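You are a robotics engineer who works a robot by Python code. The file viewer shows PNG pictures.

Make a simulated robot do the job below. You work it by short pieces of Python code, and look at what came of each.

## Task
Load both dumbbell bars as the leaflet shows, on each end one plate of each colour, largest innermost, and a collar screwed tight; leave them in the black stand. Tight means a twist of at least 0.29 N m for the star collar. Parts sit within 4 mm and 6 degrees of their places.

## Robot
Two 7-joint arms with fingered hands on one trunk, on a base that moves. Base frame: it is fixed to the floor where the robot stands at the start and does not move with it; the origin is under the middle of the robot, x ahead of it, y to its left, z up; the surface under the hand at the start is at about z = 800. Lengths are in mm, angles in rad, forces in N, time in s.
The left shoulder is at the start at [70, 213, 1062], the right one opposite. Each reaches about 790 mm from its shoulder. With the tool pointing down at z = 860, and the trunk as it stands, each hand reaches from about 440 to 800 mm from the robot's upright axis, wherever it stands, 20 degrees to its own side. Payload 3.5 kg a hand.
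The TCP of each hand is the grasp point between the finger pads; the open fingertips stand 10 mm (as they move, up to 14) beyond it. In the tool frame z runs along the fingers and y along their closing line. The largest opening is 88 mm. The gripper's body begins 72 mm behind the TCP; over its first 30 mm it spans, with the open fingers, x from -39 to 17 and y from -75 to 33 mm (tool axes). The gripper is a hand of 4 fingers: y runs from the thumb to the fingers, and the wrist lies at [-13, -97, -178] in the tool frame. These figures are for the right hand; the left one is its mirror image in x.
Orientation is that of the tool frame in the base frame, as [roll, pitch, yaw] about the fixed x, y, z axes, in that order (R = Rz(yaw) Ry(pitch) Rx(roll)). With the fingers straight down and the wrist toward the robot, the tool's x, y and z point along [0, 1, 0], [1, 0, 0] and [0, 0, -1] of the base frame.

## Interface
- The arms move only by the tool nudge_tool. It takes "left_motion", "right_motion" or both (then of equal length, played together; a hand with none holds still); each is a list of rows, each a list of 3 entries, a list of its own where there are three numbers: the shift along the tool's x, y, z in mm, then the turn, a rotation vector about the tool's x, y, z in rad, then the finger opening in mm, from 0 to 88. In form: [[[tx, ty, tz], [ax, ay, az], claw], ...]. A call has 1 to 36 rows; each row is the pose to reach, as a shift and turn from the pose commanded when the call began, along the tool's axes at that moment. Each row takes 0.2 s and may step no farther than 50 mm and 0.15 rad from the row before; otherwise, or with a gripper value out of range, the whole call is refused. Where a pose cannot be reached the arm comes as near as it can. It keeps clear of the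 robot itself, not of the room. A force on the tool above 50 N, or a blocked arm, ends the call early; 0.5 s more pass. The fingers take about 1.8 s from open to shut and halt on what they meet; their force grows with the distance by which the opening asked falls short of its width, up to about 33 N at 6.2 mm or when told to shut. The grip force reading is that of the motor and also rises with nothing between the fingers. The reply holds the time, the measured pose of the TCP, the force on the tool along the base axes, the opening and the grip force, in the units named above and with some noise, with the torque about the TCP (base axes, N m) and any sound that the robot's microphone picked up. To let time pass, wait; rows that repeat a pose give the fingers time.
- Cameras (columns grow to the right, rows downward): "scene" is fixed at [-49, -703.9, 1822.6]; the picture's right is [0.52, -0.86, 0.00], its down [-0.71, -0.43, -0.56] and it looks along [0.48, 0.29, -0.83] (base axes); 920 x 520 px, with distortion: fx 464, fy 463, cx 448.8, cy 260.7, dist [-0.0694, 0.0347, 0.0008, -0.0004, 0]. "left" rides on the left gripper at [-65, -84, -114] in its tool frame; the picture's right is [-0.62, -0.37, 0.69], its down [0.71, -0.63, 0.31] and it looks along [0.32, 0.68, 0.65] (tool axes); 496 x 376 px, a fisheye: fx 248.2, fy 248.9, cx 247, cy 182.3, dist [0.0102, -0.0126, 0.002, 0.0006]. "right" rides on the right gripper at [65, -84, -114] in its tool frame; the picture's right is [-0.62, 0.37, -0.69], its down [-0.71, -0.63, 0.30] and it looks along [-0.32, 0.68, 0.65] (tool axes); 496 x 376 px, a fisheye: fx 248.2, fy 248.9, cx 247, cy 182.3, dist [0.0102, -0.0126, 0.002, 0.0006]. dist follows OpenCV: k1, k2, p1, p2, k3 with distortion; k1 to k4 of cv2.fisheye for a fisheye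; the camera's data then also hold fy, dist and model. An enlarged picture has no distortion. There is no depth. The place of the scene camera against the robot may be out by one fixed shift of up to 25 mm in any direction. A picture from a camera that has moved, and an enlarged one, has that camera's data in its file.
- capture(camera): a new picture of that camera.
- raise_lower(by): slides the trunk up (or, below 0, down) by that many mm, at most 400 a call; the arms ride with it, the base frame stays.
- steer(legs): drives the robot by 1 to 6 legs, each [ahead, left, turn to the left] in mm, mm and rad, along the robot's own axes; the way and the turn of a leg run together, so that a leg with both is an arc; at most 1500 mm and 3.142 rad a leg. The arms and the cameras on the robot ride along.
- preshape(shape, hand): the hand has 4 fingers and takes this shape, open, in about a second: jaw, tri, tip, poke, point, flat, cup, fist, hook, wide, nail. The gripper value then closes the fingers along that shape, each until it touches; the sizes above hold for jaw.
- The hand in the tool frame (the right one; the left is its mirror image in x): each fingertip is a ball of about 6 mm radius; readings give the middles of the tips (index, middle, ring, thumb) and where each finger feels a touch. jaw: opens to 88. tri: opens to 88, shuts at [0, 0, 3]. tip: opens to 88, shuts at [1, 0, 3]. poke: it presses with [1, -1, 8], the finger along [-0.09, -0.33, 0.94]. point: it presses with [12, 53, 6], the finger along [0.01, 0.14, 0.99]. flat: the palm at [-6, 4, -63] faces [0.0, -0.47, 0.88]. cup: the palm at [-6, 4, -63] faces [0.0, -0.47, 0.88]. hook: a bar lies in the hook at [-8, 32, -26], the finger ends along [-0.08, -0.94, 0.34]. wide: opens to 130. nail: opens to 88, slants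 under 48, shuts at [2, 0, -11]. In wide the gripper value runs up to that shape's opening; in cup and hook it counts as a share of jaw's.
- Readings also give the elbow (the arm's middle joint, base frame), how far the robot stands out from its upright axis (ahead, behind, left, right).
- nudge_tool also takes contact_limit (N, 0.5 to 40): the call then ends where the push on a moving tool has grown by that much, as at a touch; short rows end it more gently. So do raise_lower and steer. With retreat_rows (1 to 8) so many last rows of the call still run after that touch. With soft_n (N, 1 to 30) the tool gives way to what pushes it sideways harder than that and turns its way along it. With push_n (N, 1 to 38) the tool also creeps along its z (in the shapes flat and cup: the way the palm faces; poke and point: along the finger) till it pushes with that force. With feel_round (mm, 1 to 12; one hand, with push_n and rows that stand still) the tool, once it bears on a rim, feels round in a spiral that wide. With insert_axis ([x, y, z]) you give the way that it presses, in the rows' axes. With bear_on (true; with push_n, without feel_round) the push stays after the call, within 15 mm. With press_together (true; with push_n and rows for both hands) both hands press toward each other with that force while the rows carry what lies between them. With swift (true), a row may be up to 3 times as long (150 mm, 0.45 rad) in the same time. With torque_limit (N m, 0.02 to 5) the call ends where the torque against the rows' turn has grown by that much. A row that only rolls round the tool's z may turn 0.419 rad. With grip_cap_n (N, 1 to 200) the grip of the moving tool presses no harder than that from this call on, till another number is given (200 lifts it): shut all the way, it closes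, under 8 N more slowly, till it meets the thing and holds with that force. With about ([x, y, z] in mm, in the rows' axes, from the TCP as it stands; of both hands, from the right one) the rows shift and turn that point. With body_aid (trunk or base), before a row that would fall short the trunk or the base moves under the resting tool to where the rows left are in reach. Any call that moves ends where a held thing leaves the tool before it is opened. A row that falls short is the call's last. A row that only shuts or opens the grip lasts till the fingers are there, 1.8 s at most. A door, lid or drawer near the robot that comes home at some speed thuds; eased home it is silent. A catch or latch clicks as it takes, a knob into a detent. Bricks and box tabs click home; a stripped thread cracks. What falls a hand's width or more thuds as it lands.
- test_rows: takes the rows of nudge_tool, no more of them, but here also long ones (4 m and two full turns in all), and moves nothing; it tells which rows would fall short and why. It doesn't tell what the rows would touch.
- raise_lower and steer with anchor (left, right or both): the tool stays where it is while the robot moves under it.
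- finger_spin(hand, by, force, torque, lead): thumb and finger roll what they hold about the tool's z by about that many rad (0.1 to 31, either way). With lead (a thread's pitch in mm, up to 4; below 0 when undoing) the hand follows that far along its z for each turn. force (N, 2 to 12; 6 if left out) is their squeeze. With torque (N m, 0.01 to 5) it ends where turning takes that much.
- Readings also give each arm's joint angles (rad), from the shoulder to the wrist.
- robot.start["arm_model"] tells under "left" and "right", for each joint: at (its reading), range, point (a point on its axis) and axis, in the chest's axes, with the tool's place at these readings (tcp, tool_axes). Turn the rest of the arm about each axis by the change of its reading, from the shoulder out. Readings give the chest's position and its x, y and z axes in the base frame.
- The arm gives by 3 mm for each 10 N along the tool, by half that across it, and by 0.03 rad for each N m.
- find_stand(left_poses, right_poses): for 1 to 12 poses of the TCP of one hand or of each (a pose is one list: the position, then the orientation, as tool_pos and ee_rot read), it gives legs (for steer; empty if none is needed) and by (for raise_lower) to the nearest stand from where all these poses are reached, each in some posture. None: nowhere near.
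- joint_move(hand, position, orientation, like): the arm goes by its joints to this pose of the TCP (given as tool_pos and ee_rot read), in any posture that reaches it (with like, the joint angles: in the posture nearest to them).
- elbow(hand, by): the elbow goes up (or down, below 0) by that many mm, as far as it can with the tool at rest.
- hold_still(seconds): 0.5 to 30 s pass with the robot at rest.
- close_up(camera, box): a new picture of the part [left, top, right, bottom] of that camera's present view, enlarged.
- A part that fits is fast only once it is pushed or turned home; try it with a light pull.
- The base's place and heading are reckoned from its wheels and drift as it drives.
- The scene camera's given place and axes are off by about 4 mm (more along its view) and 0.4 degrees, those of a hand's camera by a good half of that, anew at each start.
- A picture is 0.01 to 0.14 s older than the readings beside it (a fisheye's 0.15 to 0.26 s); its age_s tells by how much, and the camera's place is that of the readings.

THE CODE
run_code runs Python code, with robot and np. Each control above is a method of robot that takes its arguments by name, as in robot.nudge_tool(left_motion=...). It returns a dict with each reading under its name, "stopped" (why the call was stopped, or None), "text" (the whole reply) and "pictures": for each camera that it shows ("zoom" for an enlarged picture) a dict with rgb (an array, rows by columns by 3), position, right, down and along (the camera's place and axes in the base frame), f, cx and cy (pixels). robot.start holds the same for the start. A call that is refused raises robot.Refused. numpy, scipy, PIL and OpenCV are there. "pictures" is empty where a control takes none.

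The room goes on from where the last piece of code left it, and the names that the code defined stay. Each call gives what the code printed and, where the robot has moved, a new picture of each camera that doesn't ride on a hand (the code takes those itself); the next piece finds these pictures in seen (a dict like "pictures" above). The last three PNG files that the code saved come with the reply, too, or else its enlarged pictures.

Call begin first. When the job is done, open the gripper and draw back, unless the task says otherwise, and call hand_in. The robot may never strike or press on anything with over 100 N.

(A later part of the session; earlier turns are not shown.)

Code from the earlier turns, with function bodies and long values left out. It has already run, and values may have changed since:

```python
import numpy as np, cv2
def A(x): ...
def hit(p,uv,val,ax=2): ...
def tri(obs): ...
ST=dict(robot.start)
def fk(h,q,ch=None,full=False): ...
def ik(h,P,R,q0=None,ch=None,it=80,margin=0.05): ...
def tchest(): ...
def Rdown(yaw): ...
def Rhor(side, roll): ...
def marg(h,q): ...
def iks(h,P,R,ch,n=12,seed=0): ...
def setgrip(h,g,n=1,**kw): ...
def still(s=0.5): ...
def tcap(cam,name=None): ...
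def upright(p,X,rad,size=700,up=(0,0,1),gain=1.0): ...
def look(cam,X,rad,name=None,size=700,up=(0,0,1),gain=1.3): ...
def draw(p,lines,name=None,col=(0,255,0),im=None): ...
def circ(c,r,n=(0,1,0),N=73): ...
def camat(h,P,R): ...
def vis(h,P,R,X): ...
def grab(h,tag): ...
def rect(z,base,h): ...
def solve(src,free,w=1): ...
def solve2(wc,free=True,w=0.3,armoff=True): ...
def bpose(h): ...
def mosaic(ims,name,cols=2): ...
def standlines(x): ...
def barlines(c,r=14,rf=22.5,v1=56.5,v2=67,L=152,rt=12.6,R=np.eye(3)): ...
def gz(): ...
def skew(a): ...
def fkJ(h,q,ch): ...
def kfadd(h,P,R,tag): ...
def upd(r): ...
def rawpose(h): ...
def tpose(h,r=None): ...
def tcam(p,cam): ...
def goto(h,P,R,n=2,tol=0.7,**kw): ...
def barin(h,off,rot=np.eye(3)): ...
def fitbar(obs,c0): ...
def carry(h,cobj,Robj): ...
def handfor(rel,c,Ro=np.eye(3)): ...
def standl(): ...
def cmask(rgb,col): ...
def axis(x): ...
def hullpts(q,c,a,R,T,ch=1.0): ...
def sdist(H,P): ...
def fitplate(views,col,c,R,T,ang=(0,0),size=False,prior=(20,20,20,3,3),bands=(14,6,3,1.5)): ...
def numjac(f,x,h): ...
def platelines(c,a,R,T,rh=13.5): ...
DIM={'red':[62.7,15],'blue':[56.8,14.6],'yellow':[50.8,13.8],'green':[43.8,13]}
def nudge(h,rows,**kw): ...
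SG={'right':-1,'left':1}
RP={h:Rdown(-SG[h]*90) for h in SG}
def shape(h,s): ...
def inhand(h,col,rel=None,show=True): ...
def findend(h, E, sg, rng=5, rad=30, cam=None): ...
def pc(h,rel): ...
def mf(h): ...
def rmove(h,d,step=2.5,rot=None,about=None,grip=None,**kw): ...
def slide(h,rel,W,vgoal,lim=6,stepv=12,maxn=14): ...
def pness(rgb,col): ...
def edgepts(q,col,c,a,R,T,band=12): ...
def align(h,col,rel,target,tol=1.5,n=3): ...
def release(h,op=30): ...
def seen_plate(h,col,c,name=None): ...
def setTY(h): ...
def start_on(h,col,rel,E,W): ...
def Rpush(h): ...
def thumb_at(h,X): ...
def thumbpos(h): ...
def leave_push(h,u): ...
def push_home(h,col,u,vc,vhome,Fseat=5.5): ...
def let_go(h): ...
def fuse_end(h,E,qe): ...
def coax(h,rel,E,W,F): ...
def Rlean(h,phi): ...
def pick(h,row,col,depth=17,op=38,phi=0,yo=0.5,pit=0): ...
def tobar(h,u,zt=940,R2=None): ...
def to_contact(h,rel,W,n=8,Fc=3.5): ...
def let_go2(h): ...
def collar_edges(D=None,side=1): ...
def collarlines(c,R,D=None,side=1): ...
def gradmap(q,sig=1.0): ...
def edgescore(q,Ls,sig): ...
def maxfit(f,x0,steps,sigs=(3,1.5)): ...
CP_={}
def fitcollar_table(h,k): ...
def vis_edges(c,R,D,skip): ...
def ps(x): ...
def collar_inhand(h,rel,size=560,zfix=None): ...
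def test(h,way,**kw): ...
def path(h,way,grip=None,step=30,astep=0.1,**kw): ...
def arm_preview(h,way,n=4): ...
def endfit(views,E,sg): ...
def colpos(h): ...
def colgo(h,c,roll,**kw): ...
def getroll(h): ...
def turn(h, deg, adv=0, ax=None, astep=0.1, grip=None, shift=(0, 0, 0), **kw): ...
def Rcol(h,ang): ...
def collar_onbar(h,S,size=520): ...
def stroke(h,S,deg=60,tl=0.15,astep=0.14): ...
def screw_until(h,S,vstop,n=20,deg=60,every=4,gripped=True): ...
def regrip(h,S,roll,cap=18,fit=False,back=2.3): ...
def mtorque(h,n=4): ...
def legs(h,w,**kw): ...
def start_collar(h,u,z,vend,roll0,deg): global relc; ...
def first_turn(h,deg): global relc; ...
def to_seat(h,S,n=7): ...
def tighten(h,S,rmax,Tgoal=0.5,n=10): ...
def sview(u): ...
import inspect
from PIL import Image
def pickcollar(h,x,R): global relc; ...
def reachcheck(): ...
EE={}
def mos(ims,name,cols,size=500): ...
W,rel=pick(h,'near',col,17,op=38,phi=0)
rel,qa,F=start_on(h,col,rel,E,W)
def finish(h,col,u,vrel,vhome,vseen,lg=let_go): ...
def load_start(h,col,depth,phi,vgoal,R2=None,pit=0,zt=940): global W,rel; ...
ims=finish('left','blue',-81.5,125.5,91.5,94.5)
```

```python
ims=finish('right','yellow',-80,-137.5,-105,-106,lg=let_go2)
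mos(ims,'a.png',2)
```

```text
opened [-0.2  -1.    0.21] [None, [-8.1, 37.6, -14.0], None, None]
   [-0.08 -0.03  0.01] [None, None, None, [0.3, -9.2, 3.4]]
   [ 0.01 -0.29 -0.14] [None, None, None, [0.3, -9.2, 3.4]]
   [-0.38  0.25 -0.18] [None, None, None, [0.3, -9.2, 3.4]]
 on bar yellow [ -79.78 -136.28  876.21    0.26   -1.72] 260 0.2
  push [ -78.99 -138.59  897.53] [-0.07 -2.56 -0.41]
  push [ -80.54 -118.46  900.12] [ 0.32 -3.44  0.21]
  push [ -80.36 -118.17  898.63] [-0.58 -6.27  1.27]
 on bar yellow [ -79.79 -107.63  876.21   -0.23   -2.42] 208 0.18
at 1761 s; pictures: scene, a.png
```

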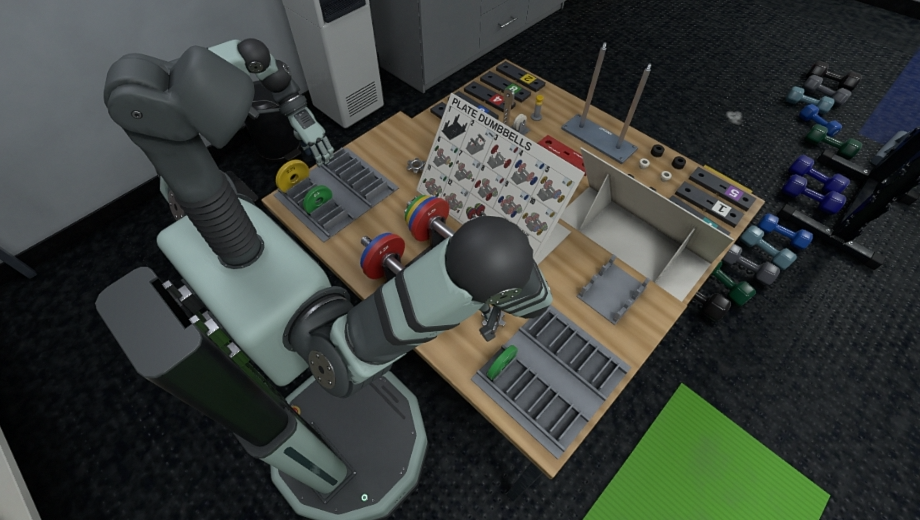

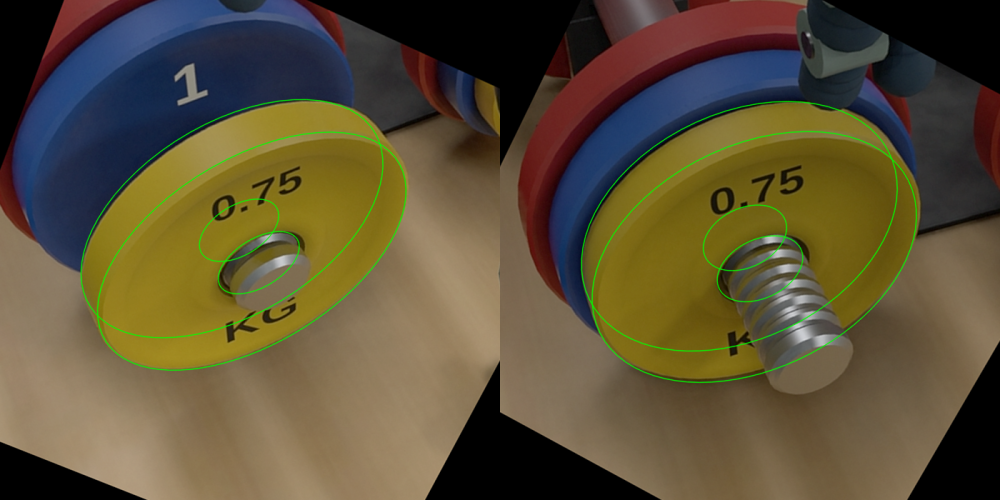

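```python
legs('right',[([-70,-260,1030],RP['right']),([-60,-350,1030],RP['right'])],grip=38)
load_start('left','yellow',13,14,140.5)
```

```text
rack [-75.74 492.39 856.56   0.5    0.36] 109 0.17
 grip [ 1.55 -0.41  0.13] 7.7 [[-6.2, 6.2, 2.9], [7.5, 6.3, 1.8], [23.1, 5.9, 0.3], [-1.2, -8.9, 2.1]]
 lifted [ 0.03  0.01 -7.43]
 plate [-82.39 246.74 902.86   4.85  -5.66] in tool [-1.05 -8.9  36.86] n 200 med 0.06 ty -3.82
7.429999999999999 [-82.54 246.63 902.82] [-0.    0.14 -7.76]
 plate [-83.37 167.97 878.21   3.08  -0.81] in tool [-0.69 -8.37 37.31] n 180 med 0.12 ty -3.82
 plate [-82.54 166.25 877.48   1.52  -0.92] in tool [-0.25 -8.41 37.3 ] n 185 med 0.11 ty -4.23
 plate [-83.71 168.48 877.22  -0.12   0.03] in tool [-0.24 -8.43 37.14] n 189 med 0.10 ty -4.34
 started [-84.2  154.84 877.59] [-0.72 -0.04 -8.4 ] [ 0.02  0.05 -0.03]
   [-83.29 142.99 877.25] [-0.37 -0.15 -8.05] [-0.04  0.03 -0.01]
   [-83.75 139.91 877.16] [-0.33  0.09 -7.86] [ 0.01  0.04 -0.01]
at 1792 s; pictures: scene, a.png
```

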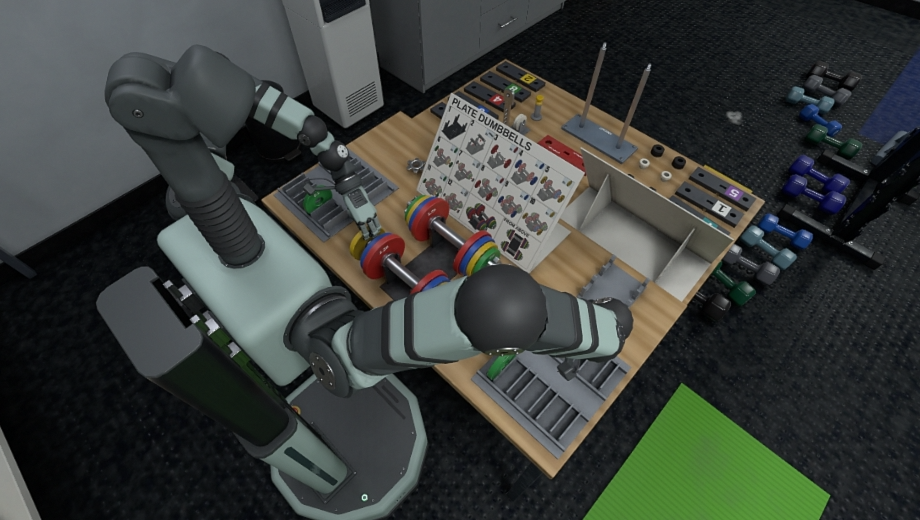

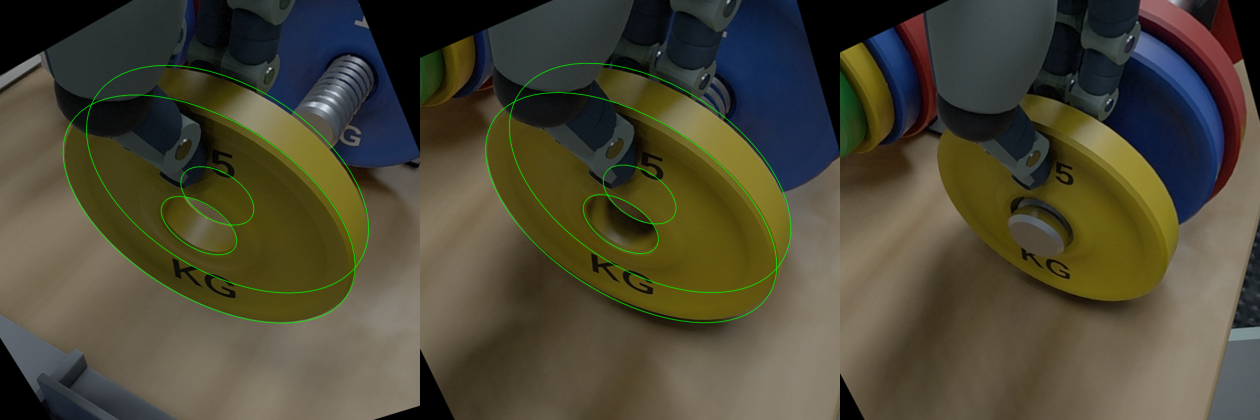

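```python
ims=finish('left','yellow',-82,140,105,109,lg=let_go2)
mos(ims,'a.png',2)
```

```text
opened [0.13 0.44 0.05] [None, None, None, [1.1, -10.2, 3.3]]
   [-0.02  1.04 -0.3 ] [None, None, None, [1.3, -8.7, 2.6]]
   [-0.05  0.88 -0.36] [None, None, None, [0.4, -8.6, 3.2]]
   [ 0.03 -0.01 -0.02] [None, None, None, [0.4, -8.6, 3.2]]
 on bar yellow [-84.06 139.88 876.21   0.84   1.61] 216 0.22
  push [-81.65 143.21 898.14] [ 0.37  1.97 -0.6 ]
  push [-82.84 125.36 897.42] [0.1  2.01 0.99]
  push [-80.92 124.28 898.44] [-0.23  2.76  0.83]
  push [-79.73 120.98 896.87] [ 0.26  5.79 -1.41]
 on bar yellow [-82.91 109.75 876.21   1.17   1.71] 162 0.23
at 1820 s; pictures: scene, a.png
```

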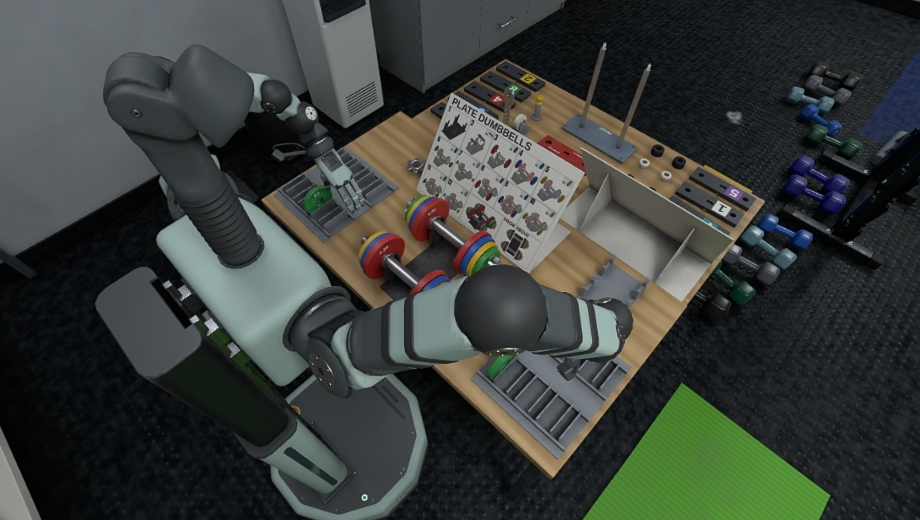

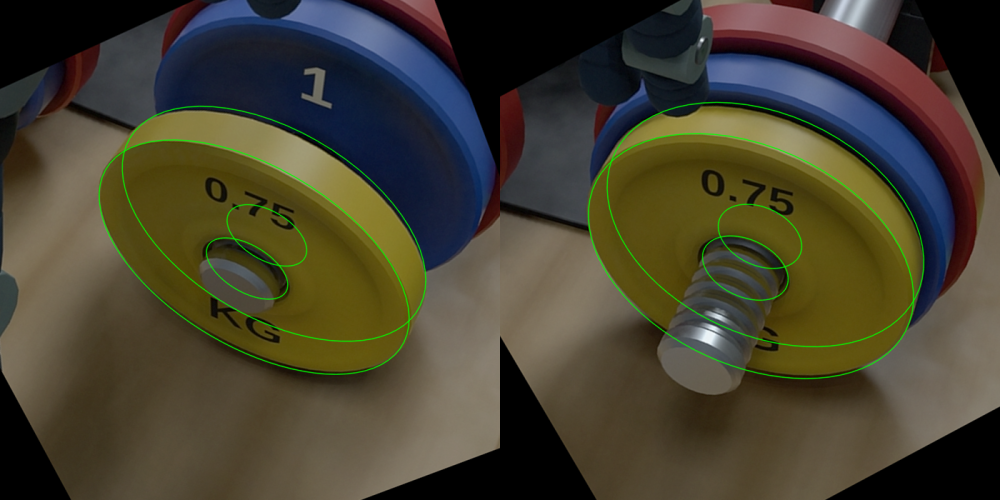

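```python
legs('left',[([-70,260,1030],RP['left']),([-60,330,1030],RP['left'])],grip=38)
h='right'
load_start(h,'green',11,20,None,R2=Rlean(h,17))
to_contact(h,rel,W)
q=look(h,pc(h,rel),60); mos([q['rgb']],'b.png',1,600)
```

```text
rack [ -78.7  -312.53  852.9    -0.28    0.04] 168 0.05
 grip [ 0.4   0.97 -1.52] 6.6 [[4.7, 6.1, 2.4], [-9.2, 5.6, 1.6], [-22.6, 6.6, -1.8], [0.1, -9.1, 2.8]]
 lifted [-0.09 -0.25 -4.59]
 plate [ -75.82 -248.16  908.32   -3.99    5.87] in tool [-1.6  -7.71 29.23] n 243 med 0.07 ty 2.17
4.589999999999999 [ -76.   -248.07  908.31] [-0.01  0.11 -5.13]
 plate [ -81.04 -163.18  878.43    0.78    0.39] in tool [-1.42 -7.8  28.17] n 242 med 0.04 ty 2.69
 started [ -79.93 -150.55  879.44] [-0.78  0.26 -4.86] [0.01 0.04 0.01]
   [ -80.55 -148.19  879.2 ] [ 0.24 -0.09 -3.09]
   [ -80.99 -146.39  878.91] [-0.02 -0.93 -2.07]
   [ -81.08 -146.46  878.74] [ 0.35 -4.46 -3.91]
at 1846 s; pictures: scene, a.png, b.png
```

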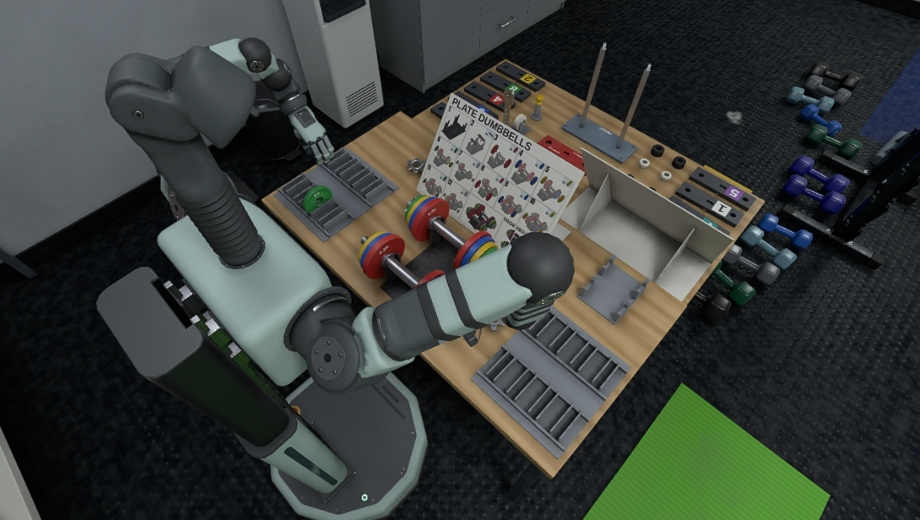

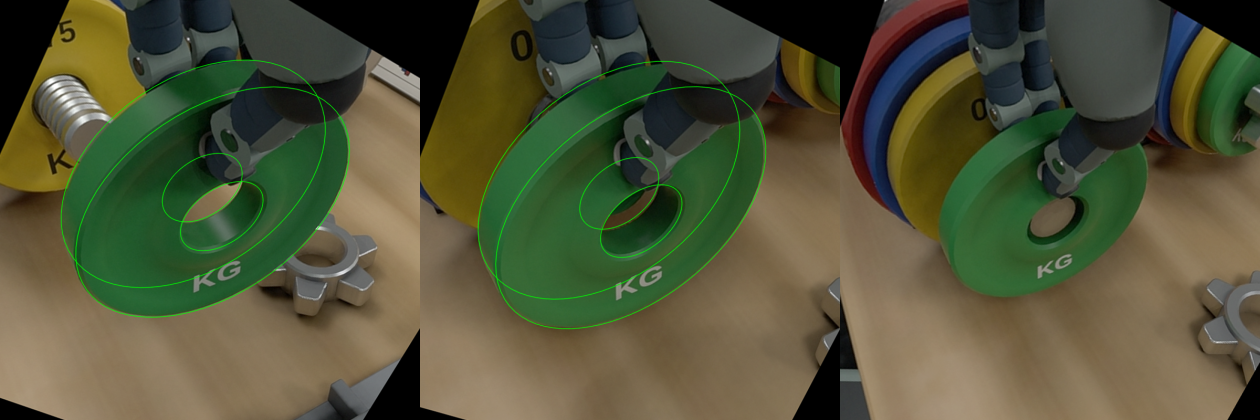

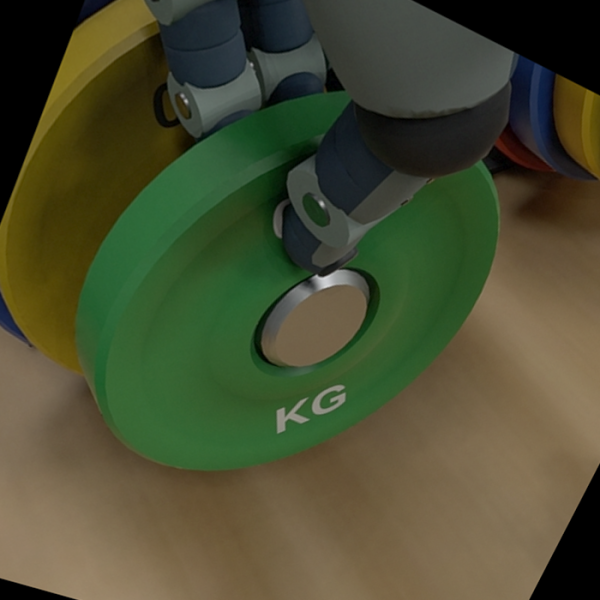

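```python
ims=finish('right','green',-80,-145.5,-118.5,-121,lg=let_go2)
mos(ims,'a.png',2)
```

```text
opened [-0.51 -6.72 -0.29] [None, [-12.2, 33.4, -11.7], None, None]
   [-0.06 -6.98  0.33] [None, [-12.9, 30.7, -5.9], None, None]
   [ 0.61 -2.64  1.32] [None, [-12.2, 26.9, 2.4], None, [-0.5, -12.2, 3.2]]
   [-0.62  0.24  4.76] [None, None, None, [2.5, -14.5, 8.8]]
 on bar green [ -78.9  -144.77  876.21    0.12   -1.72] 283 0.23
  push [ -81.01 -145.67  898.98] [-0.2  -1.19 -0.12]
  push [ -80.67 -133.12  895.96] [-0.21 -2.01  0.65]
  push [ -77.7  -133.97  896.21] [-0.56 -3.63 -0.67]
  push [ -78.95 -132.17  897.97] [ 0.71 -8.24 -1.65]
 on bar green [ -79.95 -121.81  876.21    0.2    -2.2 ] 255 0.21
at 1873 s; pictures: scene, a.png
```

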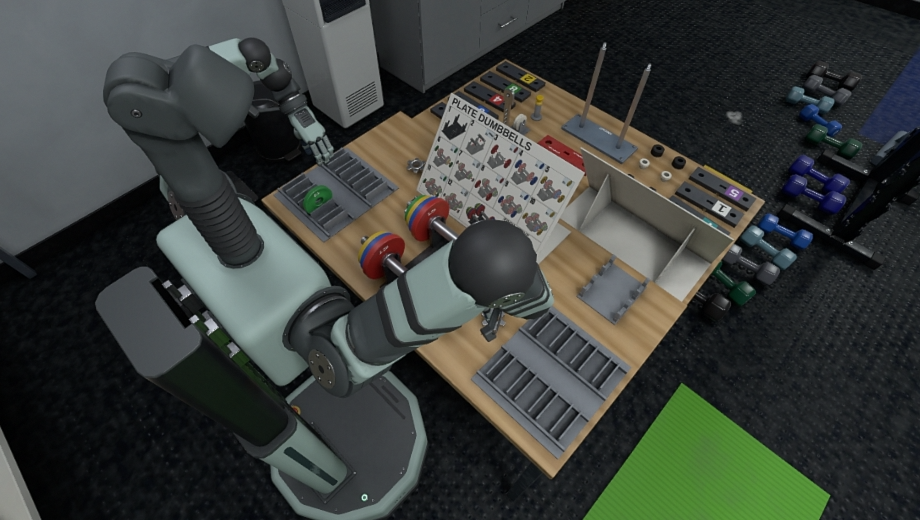

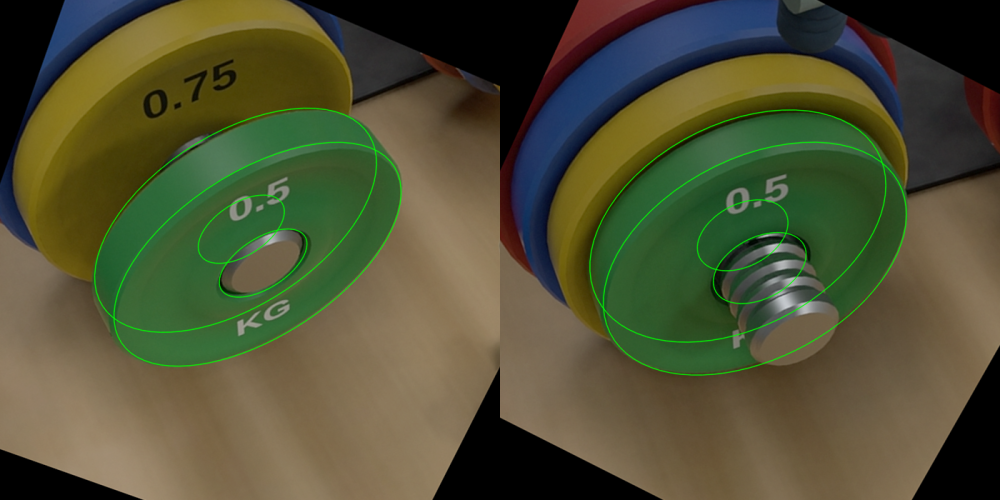

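```python
legs('right',[([-70,-260,1030],RP['right']),([-60,-350,1030],RP['right'])],grip=38)
h='left'
load_start(h,'green',11,20,None,R2=Rlean(h,17))
to_contact(h,rel,W)
q=look(h,pc(h,rel),60); mos([q['rgb']],'b.png',1,600)
```

```text
rack [-75.44 371.11 849.03   1.43  -0.37] 144 0.1
 grip [-0.07 -0.13 -0.9 ] 8.3 [[-4.6, 6.8, 1.7], [9.1, 5.9, 3.0], [22.5, 7.1, -0.5], [0.3, -9.0, 3.6]]
 lifted [ 0.33  0.65 -4.98]
 plate [-82.83 248.44 905.68   7.18  -6.08] in tool [ 0.09 -8.85 32.44] n 220 med 0.08 ty -3.00
4.9799999999999995 [-82.96 248.5  905.61] [-0.35 -0.34 -4.97]
 plate [-83.93 166.73 878.81  -1.96  -0.2 ] in tool [ 0.07 -8.9  31.52] n 223 med 0.05 ty -3.42
 plate [-83.84 167.02 877.03   0.16  -0.23] in tool [ 0.06 -8.89 31.47] n 213 med 0.05 ty -3.44
 started [-83.26 155.37 877.2 ] [-1.16  0.09 -5.8 ] [-0.    0.01 -0.05]
   [-83.05 152.17 877.08] [-1.28  0.07 -5.21]
   [-82.94 150.62 877.07] [ 0.13 -0.1  -5.24]
   [-82.85 148.47 877.23] [ 0.14  0.01 -5.03]
   [-82.47 146.27 877.01] [-0.35  2.25 -4.26]
   [-81.53 146.37 877.27] [-0.14  6.3  -3.72]
at 1907 s; pictures: scene, a.png, b.png
```

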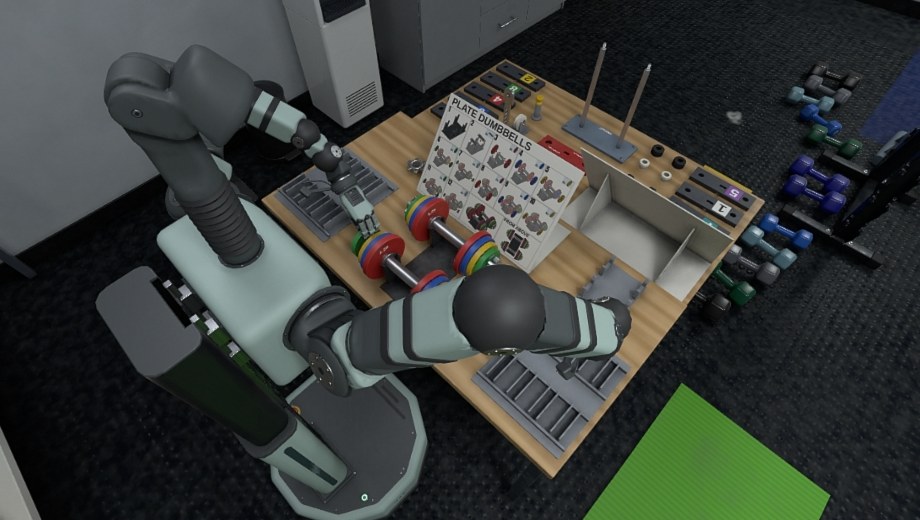

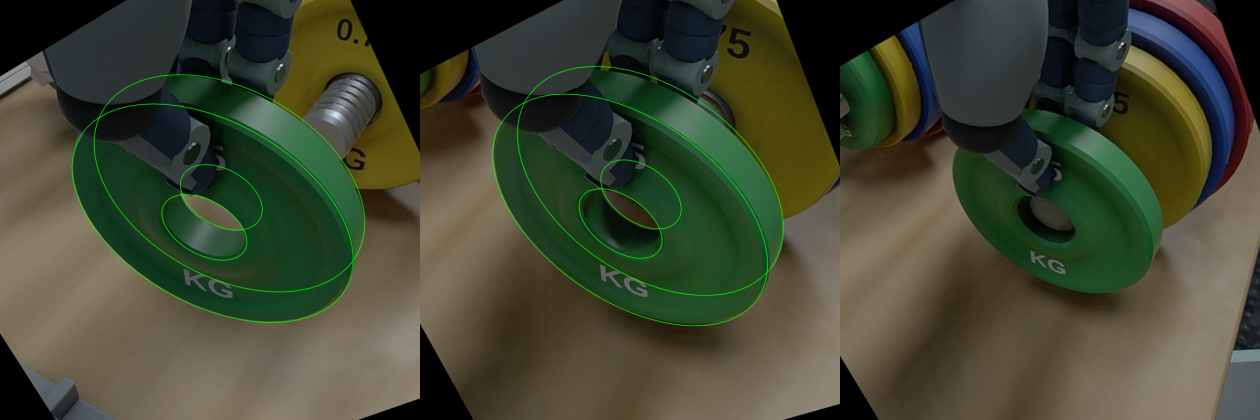

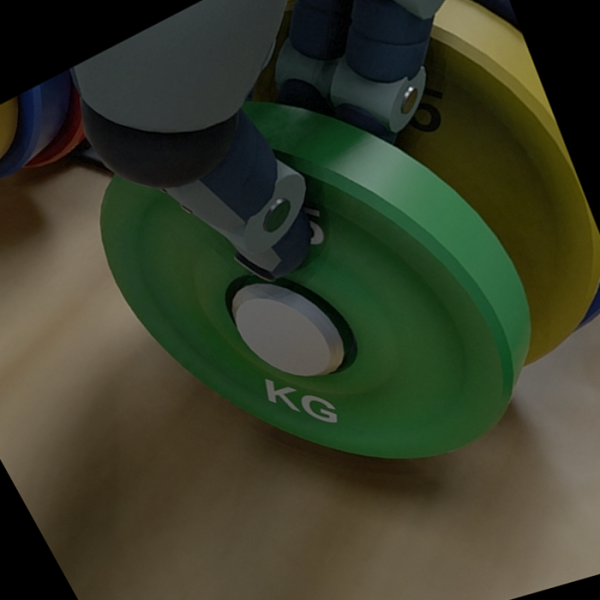

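```python
rmove('left',[0,1.0,0]); print(mf('left'))
ims=finish('left','green',-82,147,119.5,124,lg=let_go2)
mos(ims,'a.png',2)
```

```text
[-0.32  4.53 -3.98]
  opened [0.93 8.87 0.01] [[-5.5, 6.4, 1.3], [8.3, 32.6, -10.3], None, None]
   [ 0.49  7.66 -0.15] [[-5.9, 5.7, 2.1], [8.0, 32.2, -4.8], None, None]
   [0.96 2.09 1.64] [None, [6.6, 28.0, 2.3], None, None]
   [ 0.36 -0.14 -0.01] [None, None, None, [0.9, -12.2, 8.1]]
 on bar green [-83.01 147.08 876.21   3.61   1.07] 272 0.17
  push [-80.96 146.76 899.84] [ 0.02  1.06 -0.14]
  push [-83.44 133.74 900.51] [ 0.55  2.17 -0.34]
  push [-82.72 133.28 898.07] [-0.16  3.82  1.85]
  push [-83.38 131.64 899.18] [-1.42  6.46  1.92]
 on bar green [-82.33 124.58 876.21   0.98   1.71] 262 0.19
at 1935 s; pictures: scene, a.png
```

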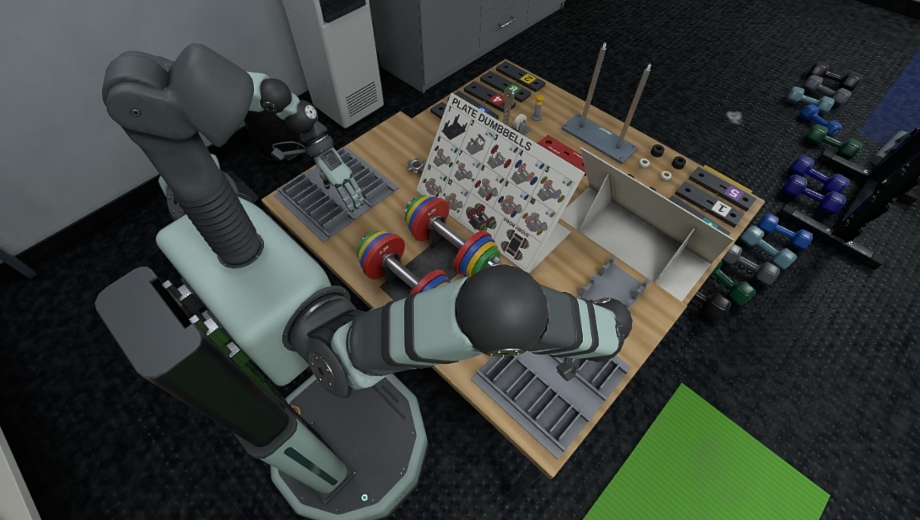

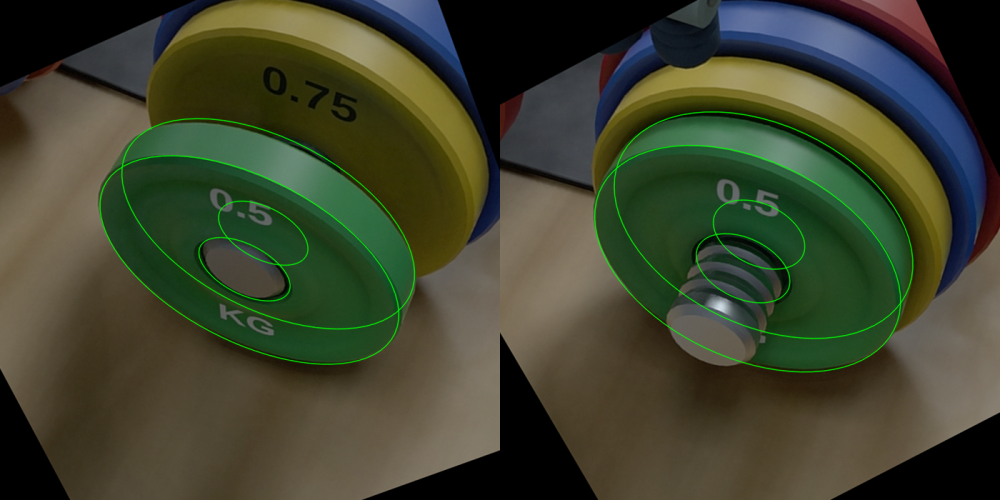

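```python
legs('left',[([-60,280,1040],RP['left'])])
shape('left','tip'); setgrip('left',62); shape('right','tip'); setgrip('right',62)
legs('left',[([60,330,1040],Rdown(-35))])
x0=CP_[3]; R=Rdown(11)
w=[([170,330,1010],R),([x0[0],x0[1]+8,960],R),([x0[0],x0[1],900],R),([x0[0],x0[1],812],R)]
print(test('left',w)['text'][:400]); arm_preview('left',w,1)
for h in ('left','right'):
    sg=SG[h]
    w=[([-40,sg*300,1030],Rdown(-sg*70)),([-80,sg*225,990],Rhor(h,sg*40)),([-80,sg*232,877],Rhor(h,sg*20))]+[([-80,sg*v,877],Rhor(h,r)) for v,r in ((165,-40),(165,40),(140,-45),(140,45))]
    print(h,test(h,w)['text'][:600]); arm_preview(h,w,1)
```

```text
every row is in reach
left fingertips at the last pose, as now bent (base frame): [[786.0, -86.0, 809.0], [747.0, -77.0, 851.0], [744.0, -64.0, 859.0], [711.0, -83.0, 809.0]]
[ 170.  330. 1010.] wrist [  72.  324. 1188.] elbow [-157.  414. 1316.] cam [ 100.  251. 1124.] err 0
[233. 305. 960.] wrist [ 135.  299. 1138.] elbow [-101.  363. 1280.] cam [ 163.  225. 1074.] err 0
[233. 297. 900.] wrist [ 135.  291. 1078.] elbow [ -87.  355. 1246.] cam [ 163.  217. 1014.] err 0
[233. 297. 812.] wrist [135. 291. 990.] elbow [ -74.  337. 1185.] cam [163. 217. 926.] err 0
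left every row is in reach
left fingertips at the last pose, as now bent (base frame): [[434.0, -176.0, 852.0], [410.0, -127.0, 875.0], [401.0, -117.0, 868.0], [382.0, -164.0, 905.0]]
[ -40.  300. 1030.] wrist [ -61.  395. 1208.] elbow [-301.  509. 1248.] cam [-129.  357. 1144.] err 0
[-80. 225. 990.] wrist [-152.  403. 1056.] elbow [-410.  489. 1085.] cam [ -84.  339. 1096.] err 0
[-80. 232. 877.] wrist [-125.  410.  964.] elbow [-353.  500. 1094.] cam [-48. 346. 978.] err 0
[-80. 165. 877.] wrist [-148.  370.  977.] elbow [-359.  478. 1049.] cam [ 23. 279. 900.] err 147
[-80. 165. 877.] wrist [-152.  343.  943.] elbow [-399.  443. 1006.] cam [-84. 279. 983.] err 0
[-80. 140. 877.] wrist [-154.  352.  970.] elbow [-363.  470. 1035.] cam [ 25. 254. 890.] err 164
[-80. 140. 877.] wrist [-158.  318.  937.] elbow [-406.  426.  990.] cam [-93. 254. 982.] err 0
right right hand would fall short: row 20, 21, 22, 23, 24, 25, 26, 33, 34, 35, 36 (row 20: joint 5, 7 at its end (1 is at the shoulder); short by 2.0 mm and 2.059 rad; another posture of the arm reaches the last pose; with body_aid the robot looks for a place from which the rows are in reach)
right fingertips at the last pose, as now bent (base frame): [[321.0, -431.0, 852.0], [333.0, -478.0, 886.0], [325.0, -483.0, 898.0], [373.0, -443.0, 905.0]]
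[ -40. -300. 1030.] wrist [ -61. -395. 1208.] elbow [-254. -371. 1425.] cam [-129. -357. 1144.] err 0
[ -80. -225.  990.] wrist [-152. -403. 1056.] elbow [-292. -478. 1299.] cam [ -84. -339. 1096.] err 0
[ -80. -232.  877.] wrist [-125. -410.  964.] elbow [-280. -494. 1200.] cam [ -48. -346.  978.] err 0
[ -80. -165.  877.] wrist [-152. -343.  943.] elbow [-244. -483. 1180.] cam [ -84. -279.  983.] err 0
[ -80. -165.  877.] wrist [ -27. -343.  959.] elbow [-158. -435. 1207.] cam [  23. -279.  900.] err 0
[ -80. -140.  877.] wrist [-157. -318.  937.] elbow [-225. -474. 1168.] cam [ -93. -254.  982.] err 0
[ -80. -140.  877.] wrist [ -20. -318.  954.] elbow [-145. -424. 1200.] cam [  25. -254.  890.] err 0
at 1945 s; pictures: scene
```

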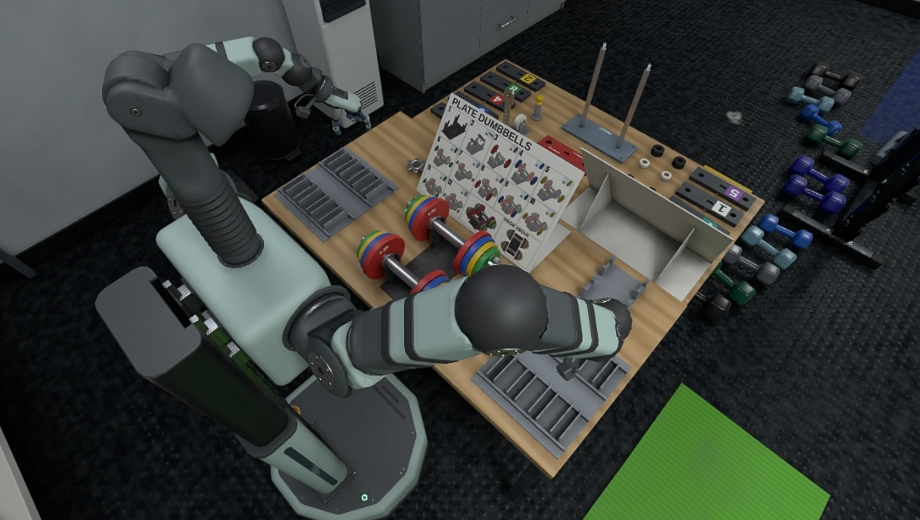

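```python
h='left'; x0=CP_[3]; R=Rdown(11)
legs(h,[([170,330,1010],R),([x0[0],x0[1]+10,960],R)]); goto(h,A([x0[0],x0[1]+3,900]),R,n=1,step=12); still()
x,q=fitcollar_table(h,3)
q1=look('scene',[220,280,900],150,size=600); qq=tcap('left')
mos([q['ov'],q1['rgb']],'a.png',2,550); Image.fromarray(qq['rgb']).resize((744,564)).save('b.png')
```

```text
collar 3 [231.78 297.34  41.18] 3.71
at 1951 s; pictures: scene, a.png, b.png
```

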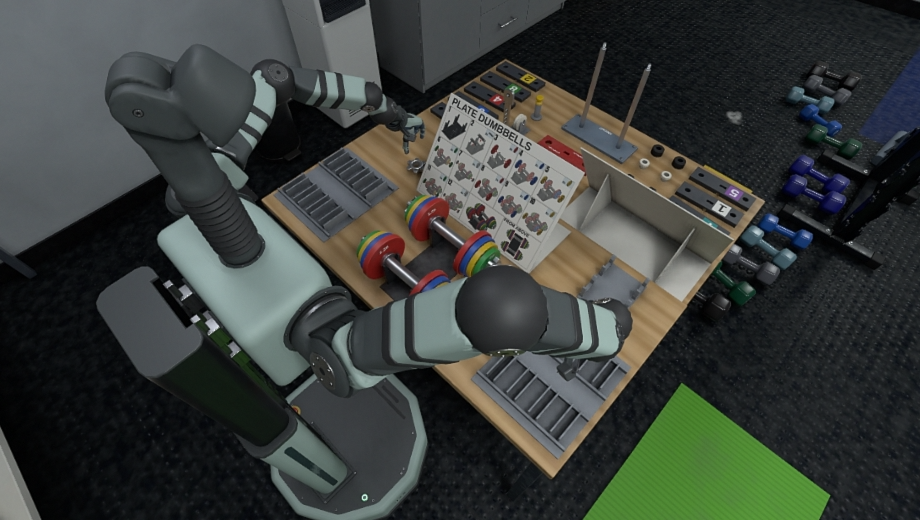

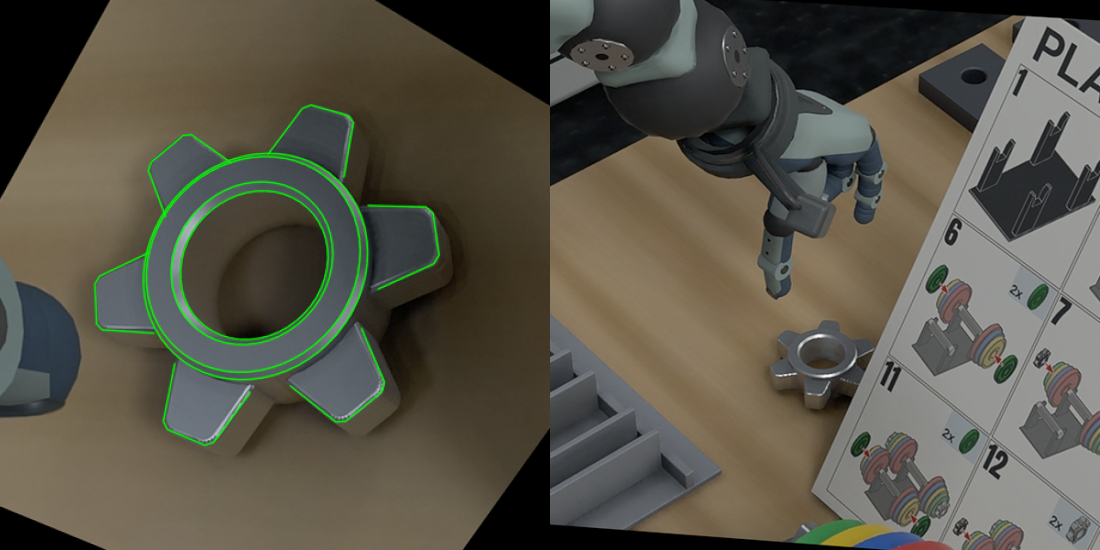

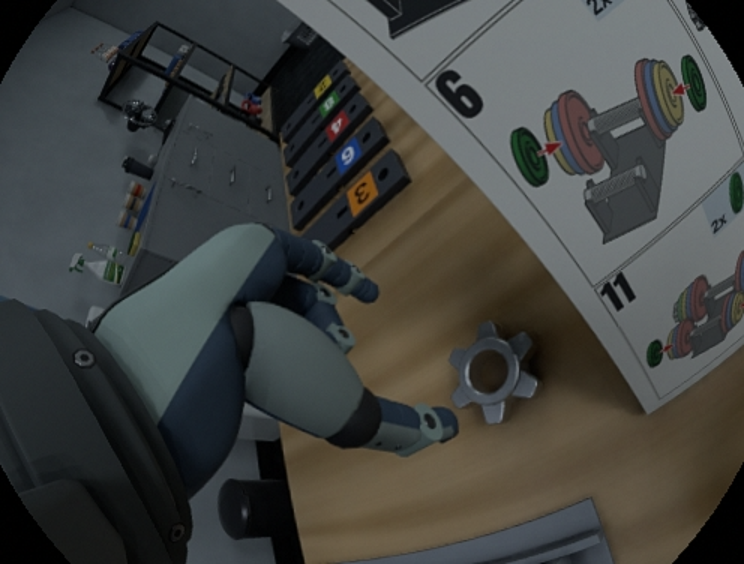

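```python
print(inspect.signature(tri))
try:
    print(tri([(qq,(284,54.7)),(q1,(438.5,232))])); print(tri([(qq,(432,275)),(q1,(286,535))]))
except Exception as e:
    print('err',e)
print(hit(qq,(432,275),801),hit(q1,(286,535),801))
```

```text
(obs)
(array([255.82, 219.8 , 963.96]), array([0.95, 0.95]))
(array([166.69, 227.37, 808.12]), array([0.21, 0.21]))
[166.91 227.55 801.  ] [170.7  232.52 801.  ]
at 1951 s; pictures: none, as the robot has not moved
```

```python
q2=pickcollar('left',x,Rdown(11.2)); mos([q2['ov']],'a.png',1)
h='left'
w=[([200,320,960],Rdown(11)),([100,330,1020],Rdown(-30)),([-40,300,1030],Rdown(-70)),([-80,235,990],Rhor(h,40)),([-82,235,877],Rhor(h,20))]
print(test(h,w)['text'][:300]); arm_preview(h,w,2)
```

```text
[232.1  296.71 812.19] [-0.1  -0.21  0.36]
 grip 34.4 [[-1.1, 19.8, 3.6], None, None, [-0.4, -20.8, 3.1]] [ 0.23  0.35 -0.07]
[ 0.34  0.03 -1.7 ]
 collar in tool [-0.12 -2.21  1.98] tilt deg [-0.14  0.35] lug angle -0.9 score 3.42 | at [230.54 296.18 875.15]
every row is in reach
left fingertips at the last pose, as now bent (base frame): [[436.0, -79.0, 856.0], [433.0, -25.0, 876.0], [421.0, -16.0, 872.0], [420.0, -74.0, 900.0]]
[216. 308. 919.] wrist [ 118.  302. 1096.] elbow [-104.  375. 1258.] cam [ 146.  229. 1033.] err 0
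[200. 320. 960.] wrist [ 102.  314. 1138.] elbow [-126.  392. 1284.] cam [ 130.  241. 1074.] err 0
[150. 325. 990.] wrist [  56.  353. 1168.] elbow [-182.  442. 1296.] cam [  57.  275. 1104.] err 0
[ 100.  330. 1020.] wrist [  22.  389. 1198.] elbow [-232.  471. 1295.] cam [  -5.  316. 1134.] err 0
[  30.  315. 1025.] wrist [ -23.  397. 1203.] elbow [-275.  493. 1276.] cam [ -73.  338. 1139.] err 0
[ -40.  300. 1030.] wrist [ -61.  395. 1208.] elbow [-303.  506. 1251.] cam [-129.  357. 1144.] err 0
[ -60.  268. 1010.] wrist [ -63.  430. 1131.] elbow [-316.  514. 1195.] cam [ -92.  335. 1147.] err 0
[-80. 235. 990.] wrist [-152.  413. 1056.] elbow [-409.  474. 1053.] cam [ -84.  349. 1096.] err 0
[-81. 235. 934.] wrist [-140.  413. 1011.] elbow [-393.  480. 1058.] cam [ -67.  349. 1038.] err 0
[-82. 235. 877.] wrist [-127.  413.  964.] elbow [-366.  483. 1057.] cam [-50. 349. 978.] err 0
at 1962 s; pictures: scene, a.png
```

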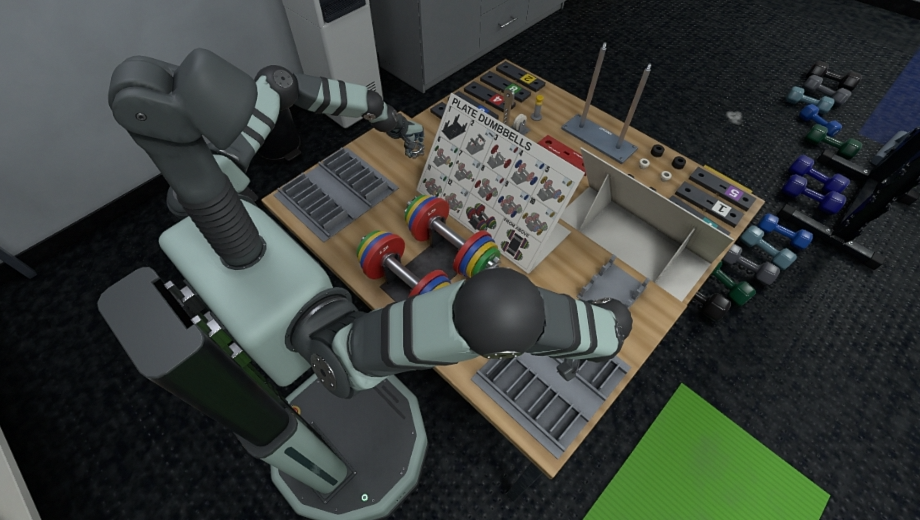

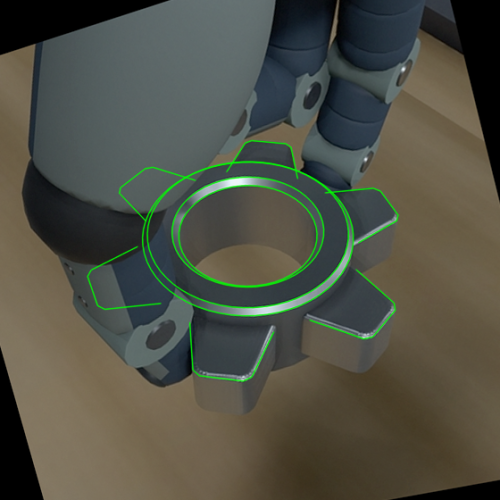

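```python
h='left'
legs(h,w[:4],step=25,astep=0.08)
print(ST['left_joint angles'],ST['left_elbow'],tchest()[0])
w2=[([-82,222,877],Rhor(h,20))]+[([-82,v,877],Rhor(h,r)) for v,r in ((222,-30),(165,-35),(165,35),(142,-40),(142,42))]
print(test(h,w2)['text'][:500]); arm_preview(h,w2,1)
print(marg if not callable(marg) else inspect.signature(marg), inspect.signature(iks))
print([j['range'] for j in robot.start['arm_model']['left']['joints']] if 'joints' in robot.start['arm_model']['left'] else robot.start['arm_model']['left'].keys())
```

```text
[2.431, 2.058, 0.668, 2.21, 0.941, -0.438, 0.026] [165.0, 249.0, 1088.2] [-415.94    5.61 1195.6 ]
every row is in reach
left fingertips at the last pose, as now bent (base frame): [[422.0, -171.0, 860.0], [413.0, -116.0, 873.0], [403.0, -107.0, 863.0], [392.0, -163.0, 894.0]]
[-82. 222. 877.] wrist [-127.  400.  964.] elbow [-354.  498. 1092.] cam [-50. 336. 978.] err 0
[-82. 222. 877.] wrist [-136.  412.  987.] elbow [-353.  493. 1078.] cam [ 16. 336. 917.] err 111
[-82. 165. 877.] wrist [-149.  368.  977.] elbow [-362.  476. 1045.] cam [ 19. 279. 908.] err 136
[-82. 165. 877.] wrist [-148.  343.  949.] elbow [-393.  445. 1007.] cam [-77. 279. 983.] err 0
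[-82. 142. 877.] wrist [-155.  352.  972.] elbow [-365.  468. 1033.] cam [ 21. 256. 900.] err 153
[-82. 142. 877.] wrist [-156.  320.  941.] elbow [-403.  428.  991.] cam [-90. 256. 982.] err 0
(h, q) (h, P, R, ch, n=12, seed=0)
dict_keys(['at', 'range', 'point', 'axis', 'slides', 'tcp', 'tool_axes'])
at 1975 s; pictures: scene
```

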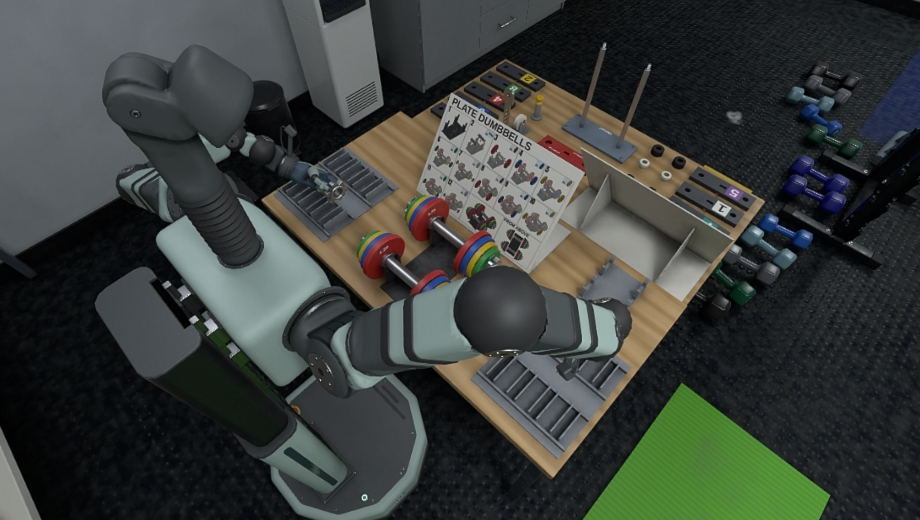

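```python
print(robot.start['arm_model']['left']['range'])
h='left'; ch=tchest()
for r in (-35,0,35):
    sols=iks(h,A([-82,150,877.]),Rhor(h,r),ch,n=30)
    print('roll',r)
    seen_=[]
    for s in sols[:30]:
        q_=s[0] if isinstance(s,tuple) and np.ndim(s[0])==1 else (s[1] if isinstance(s,tuple) else s)
        el=fk(h,q_,ch,True)[2][3]
        if any(np.abs(q_-o).max()<0.3 for o in seen_): continue
        seen_.append(q_); print('  ',np.round(q_,2),'elbow',el.round(),'marg %.2f'%np.min(marg(h,q_)))
```

```text
[[-1.15192, 2.96706], [-0.40143, 2.56563], [-2.56563, 2.56563], [0.03491, 2.51327], [-1.46608, 1.46608], [-2.00713, 2.00713], [-3.00197, 3.00197]]
roll -35
   [ 1.32  1.09  1.23  1.8   0.73 -0.78  1.07] elbow [-197.  470. 1146.] marg 0.71
   [ 1.65  1.    0.71  1.83  0.34 -0.83  1.24] elbow [-173.  459. 1187.] marg 0.68
   [ 1.84  0.77  0.23  1.83 -0.23 -0.84  1.49] elbow [-133.  421. 1225.] marg 0.68
   [ 1.82  0.46 -0.14  1.78 -0.87 -0.75  1.75] elbow [ -88.  357. 1233.] marg 0.60
   [ 1.07  1.1   1.59  1.77  0.95 -0.73  0.98] elbow [-209.  470. 1118.] marg 0.51
   [ 0.78  1.05  2.02  1.73  1.21 -0.64  0.88] elbow [-221.  463. 1082.] marg 0.25
roll 0
   [ 1.89  0.52 -0.21  2.02 -0.84 -0.32  1.07] elbow [-100.  373. 1247.] marg 0.49
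   [ 0.73  1.29  1.87  2.03  0.66 -0.35  0.61] elbow [-271.  496. 1119.] marg 0.48
   [ 0.99  1.3   1.55  2.04  0.56 -0.37  0.64] elbow [-261.  497. 1135.] marg 0.47
   [ 1.93  0.8   0.04  2.05 -0.42 -0.39  0.94] elbow [-147.  433. 1240.] marg 0.47
   [ 1.77  1.13  0.5   2.05  0.09 -0.41  0.78] elbow [-209.  482. 1198.] marg 0.46
   [ 0.26  1.17  2.49  2.01  0.94 -0.3   0.53] elbow [-293.  485. 1074.] marg 0.07
   [ 1.71  0.14 -0.56  1.96 -1.41 -0.15  1.21] elbow [ -58.  276. 1211.] marg 0.05
roll 35
   [ 1.75  0.86 -0.02  2.11 -0.81 -0.11  0.29] elbow [-155.  445. 1201.] marg 0.41
   [ 0.29  1.37  2.04  2.13  0.16 -0.18  0.03] elbow [-313.  504. 1118.] marg 0.38
   [ 1.43  1.31  0.69  2.13 -0.18 -0.18  0.12] elbow [-259.  501. 1160.] marg 0.38
   [ 0.64  1.39  1.64  2.13  0.07 -0.18  0.05] elbow [-299.  505. 1130.] marg 0.38
   [ 0.9   1.38  1.34  2.13  0.01 -0.18  0.07] elbow [-289.  505. 1138.] marg 0.38
   [ 2.79  2.22 -0.04  2.1   0.83 -0.11 -0.15] elbow [-384.  455. 1018.] marg 0.18
   [ 1.67  0.5  -0.3   2.06 -1.29  0.01  0.4 ] elbow [ -93.  370. 1193.] marg 0.18
   [ 2.87  1.98 -0.33  2.12  0.51 -0.16 -0.07] elbow [-357.  487. 1067.] marg 0.10
   [-0.07  1.29  2.49  2.13  0.32 -0.17 -0.01] elbow [-334.  499. 1096.] marg 0.07
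at 1975 s; pictures: none, as the robot has not moved
```

```python
h='left'
legs(h,[([-60,270,1040],Rhor(h,30))])
q0=A(ST['left_joint angles']); print(q0,ST['left_elbow'])
r=robot.elbow(hand=h,by=150); upd(r); print(r['text'][:400]); print(ST['left_joint angles'],ST['left_elbow'],tpose(h)[0],ST['left_finger_gap'],mf(h))
q0=A(ST['left_joint angles']); ch=tchest(); p,R=tpose(h)
qg,e,a=ik(h,p,R,A([1.75,1.1,0.5,2.1,-0.1,-0.4,0.3]),ch,margin=0.1); print(qg,e,a)
for s in np.linspace(0,1,7):
    o=fk(h,q0+(qg-q0)*s,ch,True); print(np.round(o[0]),np.round(o[2][3]))
```

```text
[ 2.47  1.9   0.83  2.11  1.09 -0.61  0.24] [199.1, 255.2, 1124.9]
time_s: 1979.0
left_tool_pos: [458.6, -44.7, 1039.1]
left_ee_rot: [-1.574, 0.525, 2.906]
left_ft_force: [-0.3, -0.8, -1.5]
left_wrist_torque: [0.0, -0.03, -0.02]
left_finger_gap: 32.6
left_grasp_force: 17.9
left_shape: tip
left_fingertips: [[-0.3, 22.2, 2.9], [6.7, -2.1, -48.7], [21.5, -3.0, -55.1], [1.6, -24.2, 2.6]]
left_touch: [[0.2, 18.7, 2.4], -, -, [0.7, -21.0, 2.5]]
left_joint angles: [0.44
[0.442, 1.918, 2.26, 2.155, 0.201, -0.716, 0.457] [213.3, 250.2, 1273.9] [ -61.5   269.34 1039.35] 32.6 [ 0.14 -0.29 -1.78]
[ 2.4   1.87  0.86  2.11  1.03 -0.61  0.26] 0.0001486502319163336 2.746397847265712e-07
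[ -64.  271. 1040.] [-367.  506. 1272.]
[ -64.  291. 1041.] [-391.  508. 1254.]
[ -64.  301. 1040.] [-408.  509. 1230.]
[ -65.  302. 1038.] [-415.  510. 1202.]
[ -64.  296. 1037.] [-412.  510. 1175.]
[ -63.  284. 1037.] [-400.  510. 1150.]
[ -62.  269. 1039.] [-380.  509. 1132.]
at 1980 s; pictures: scene
```

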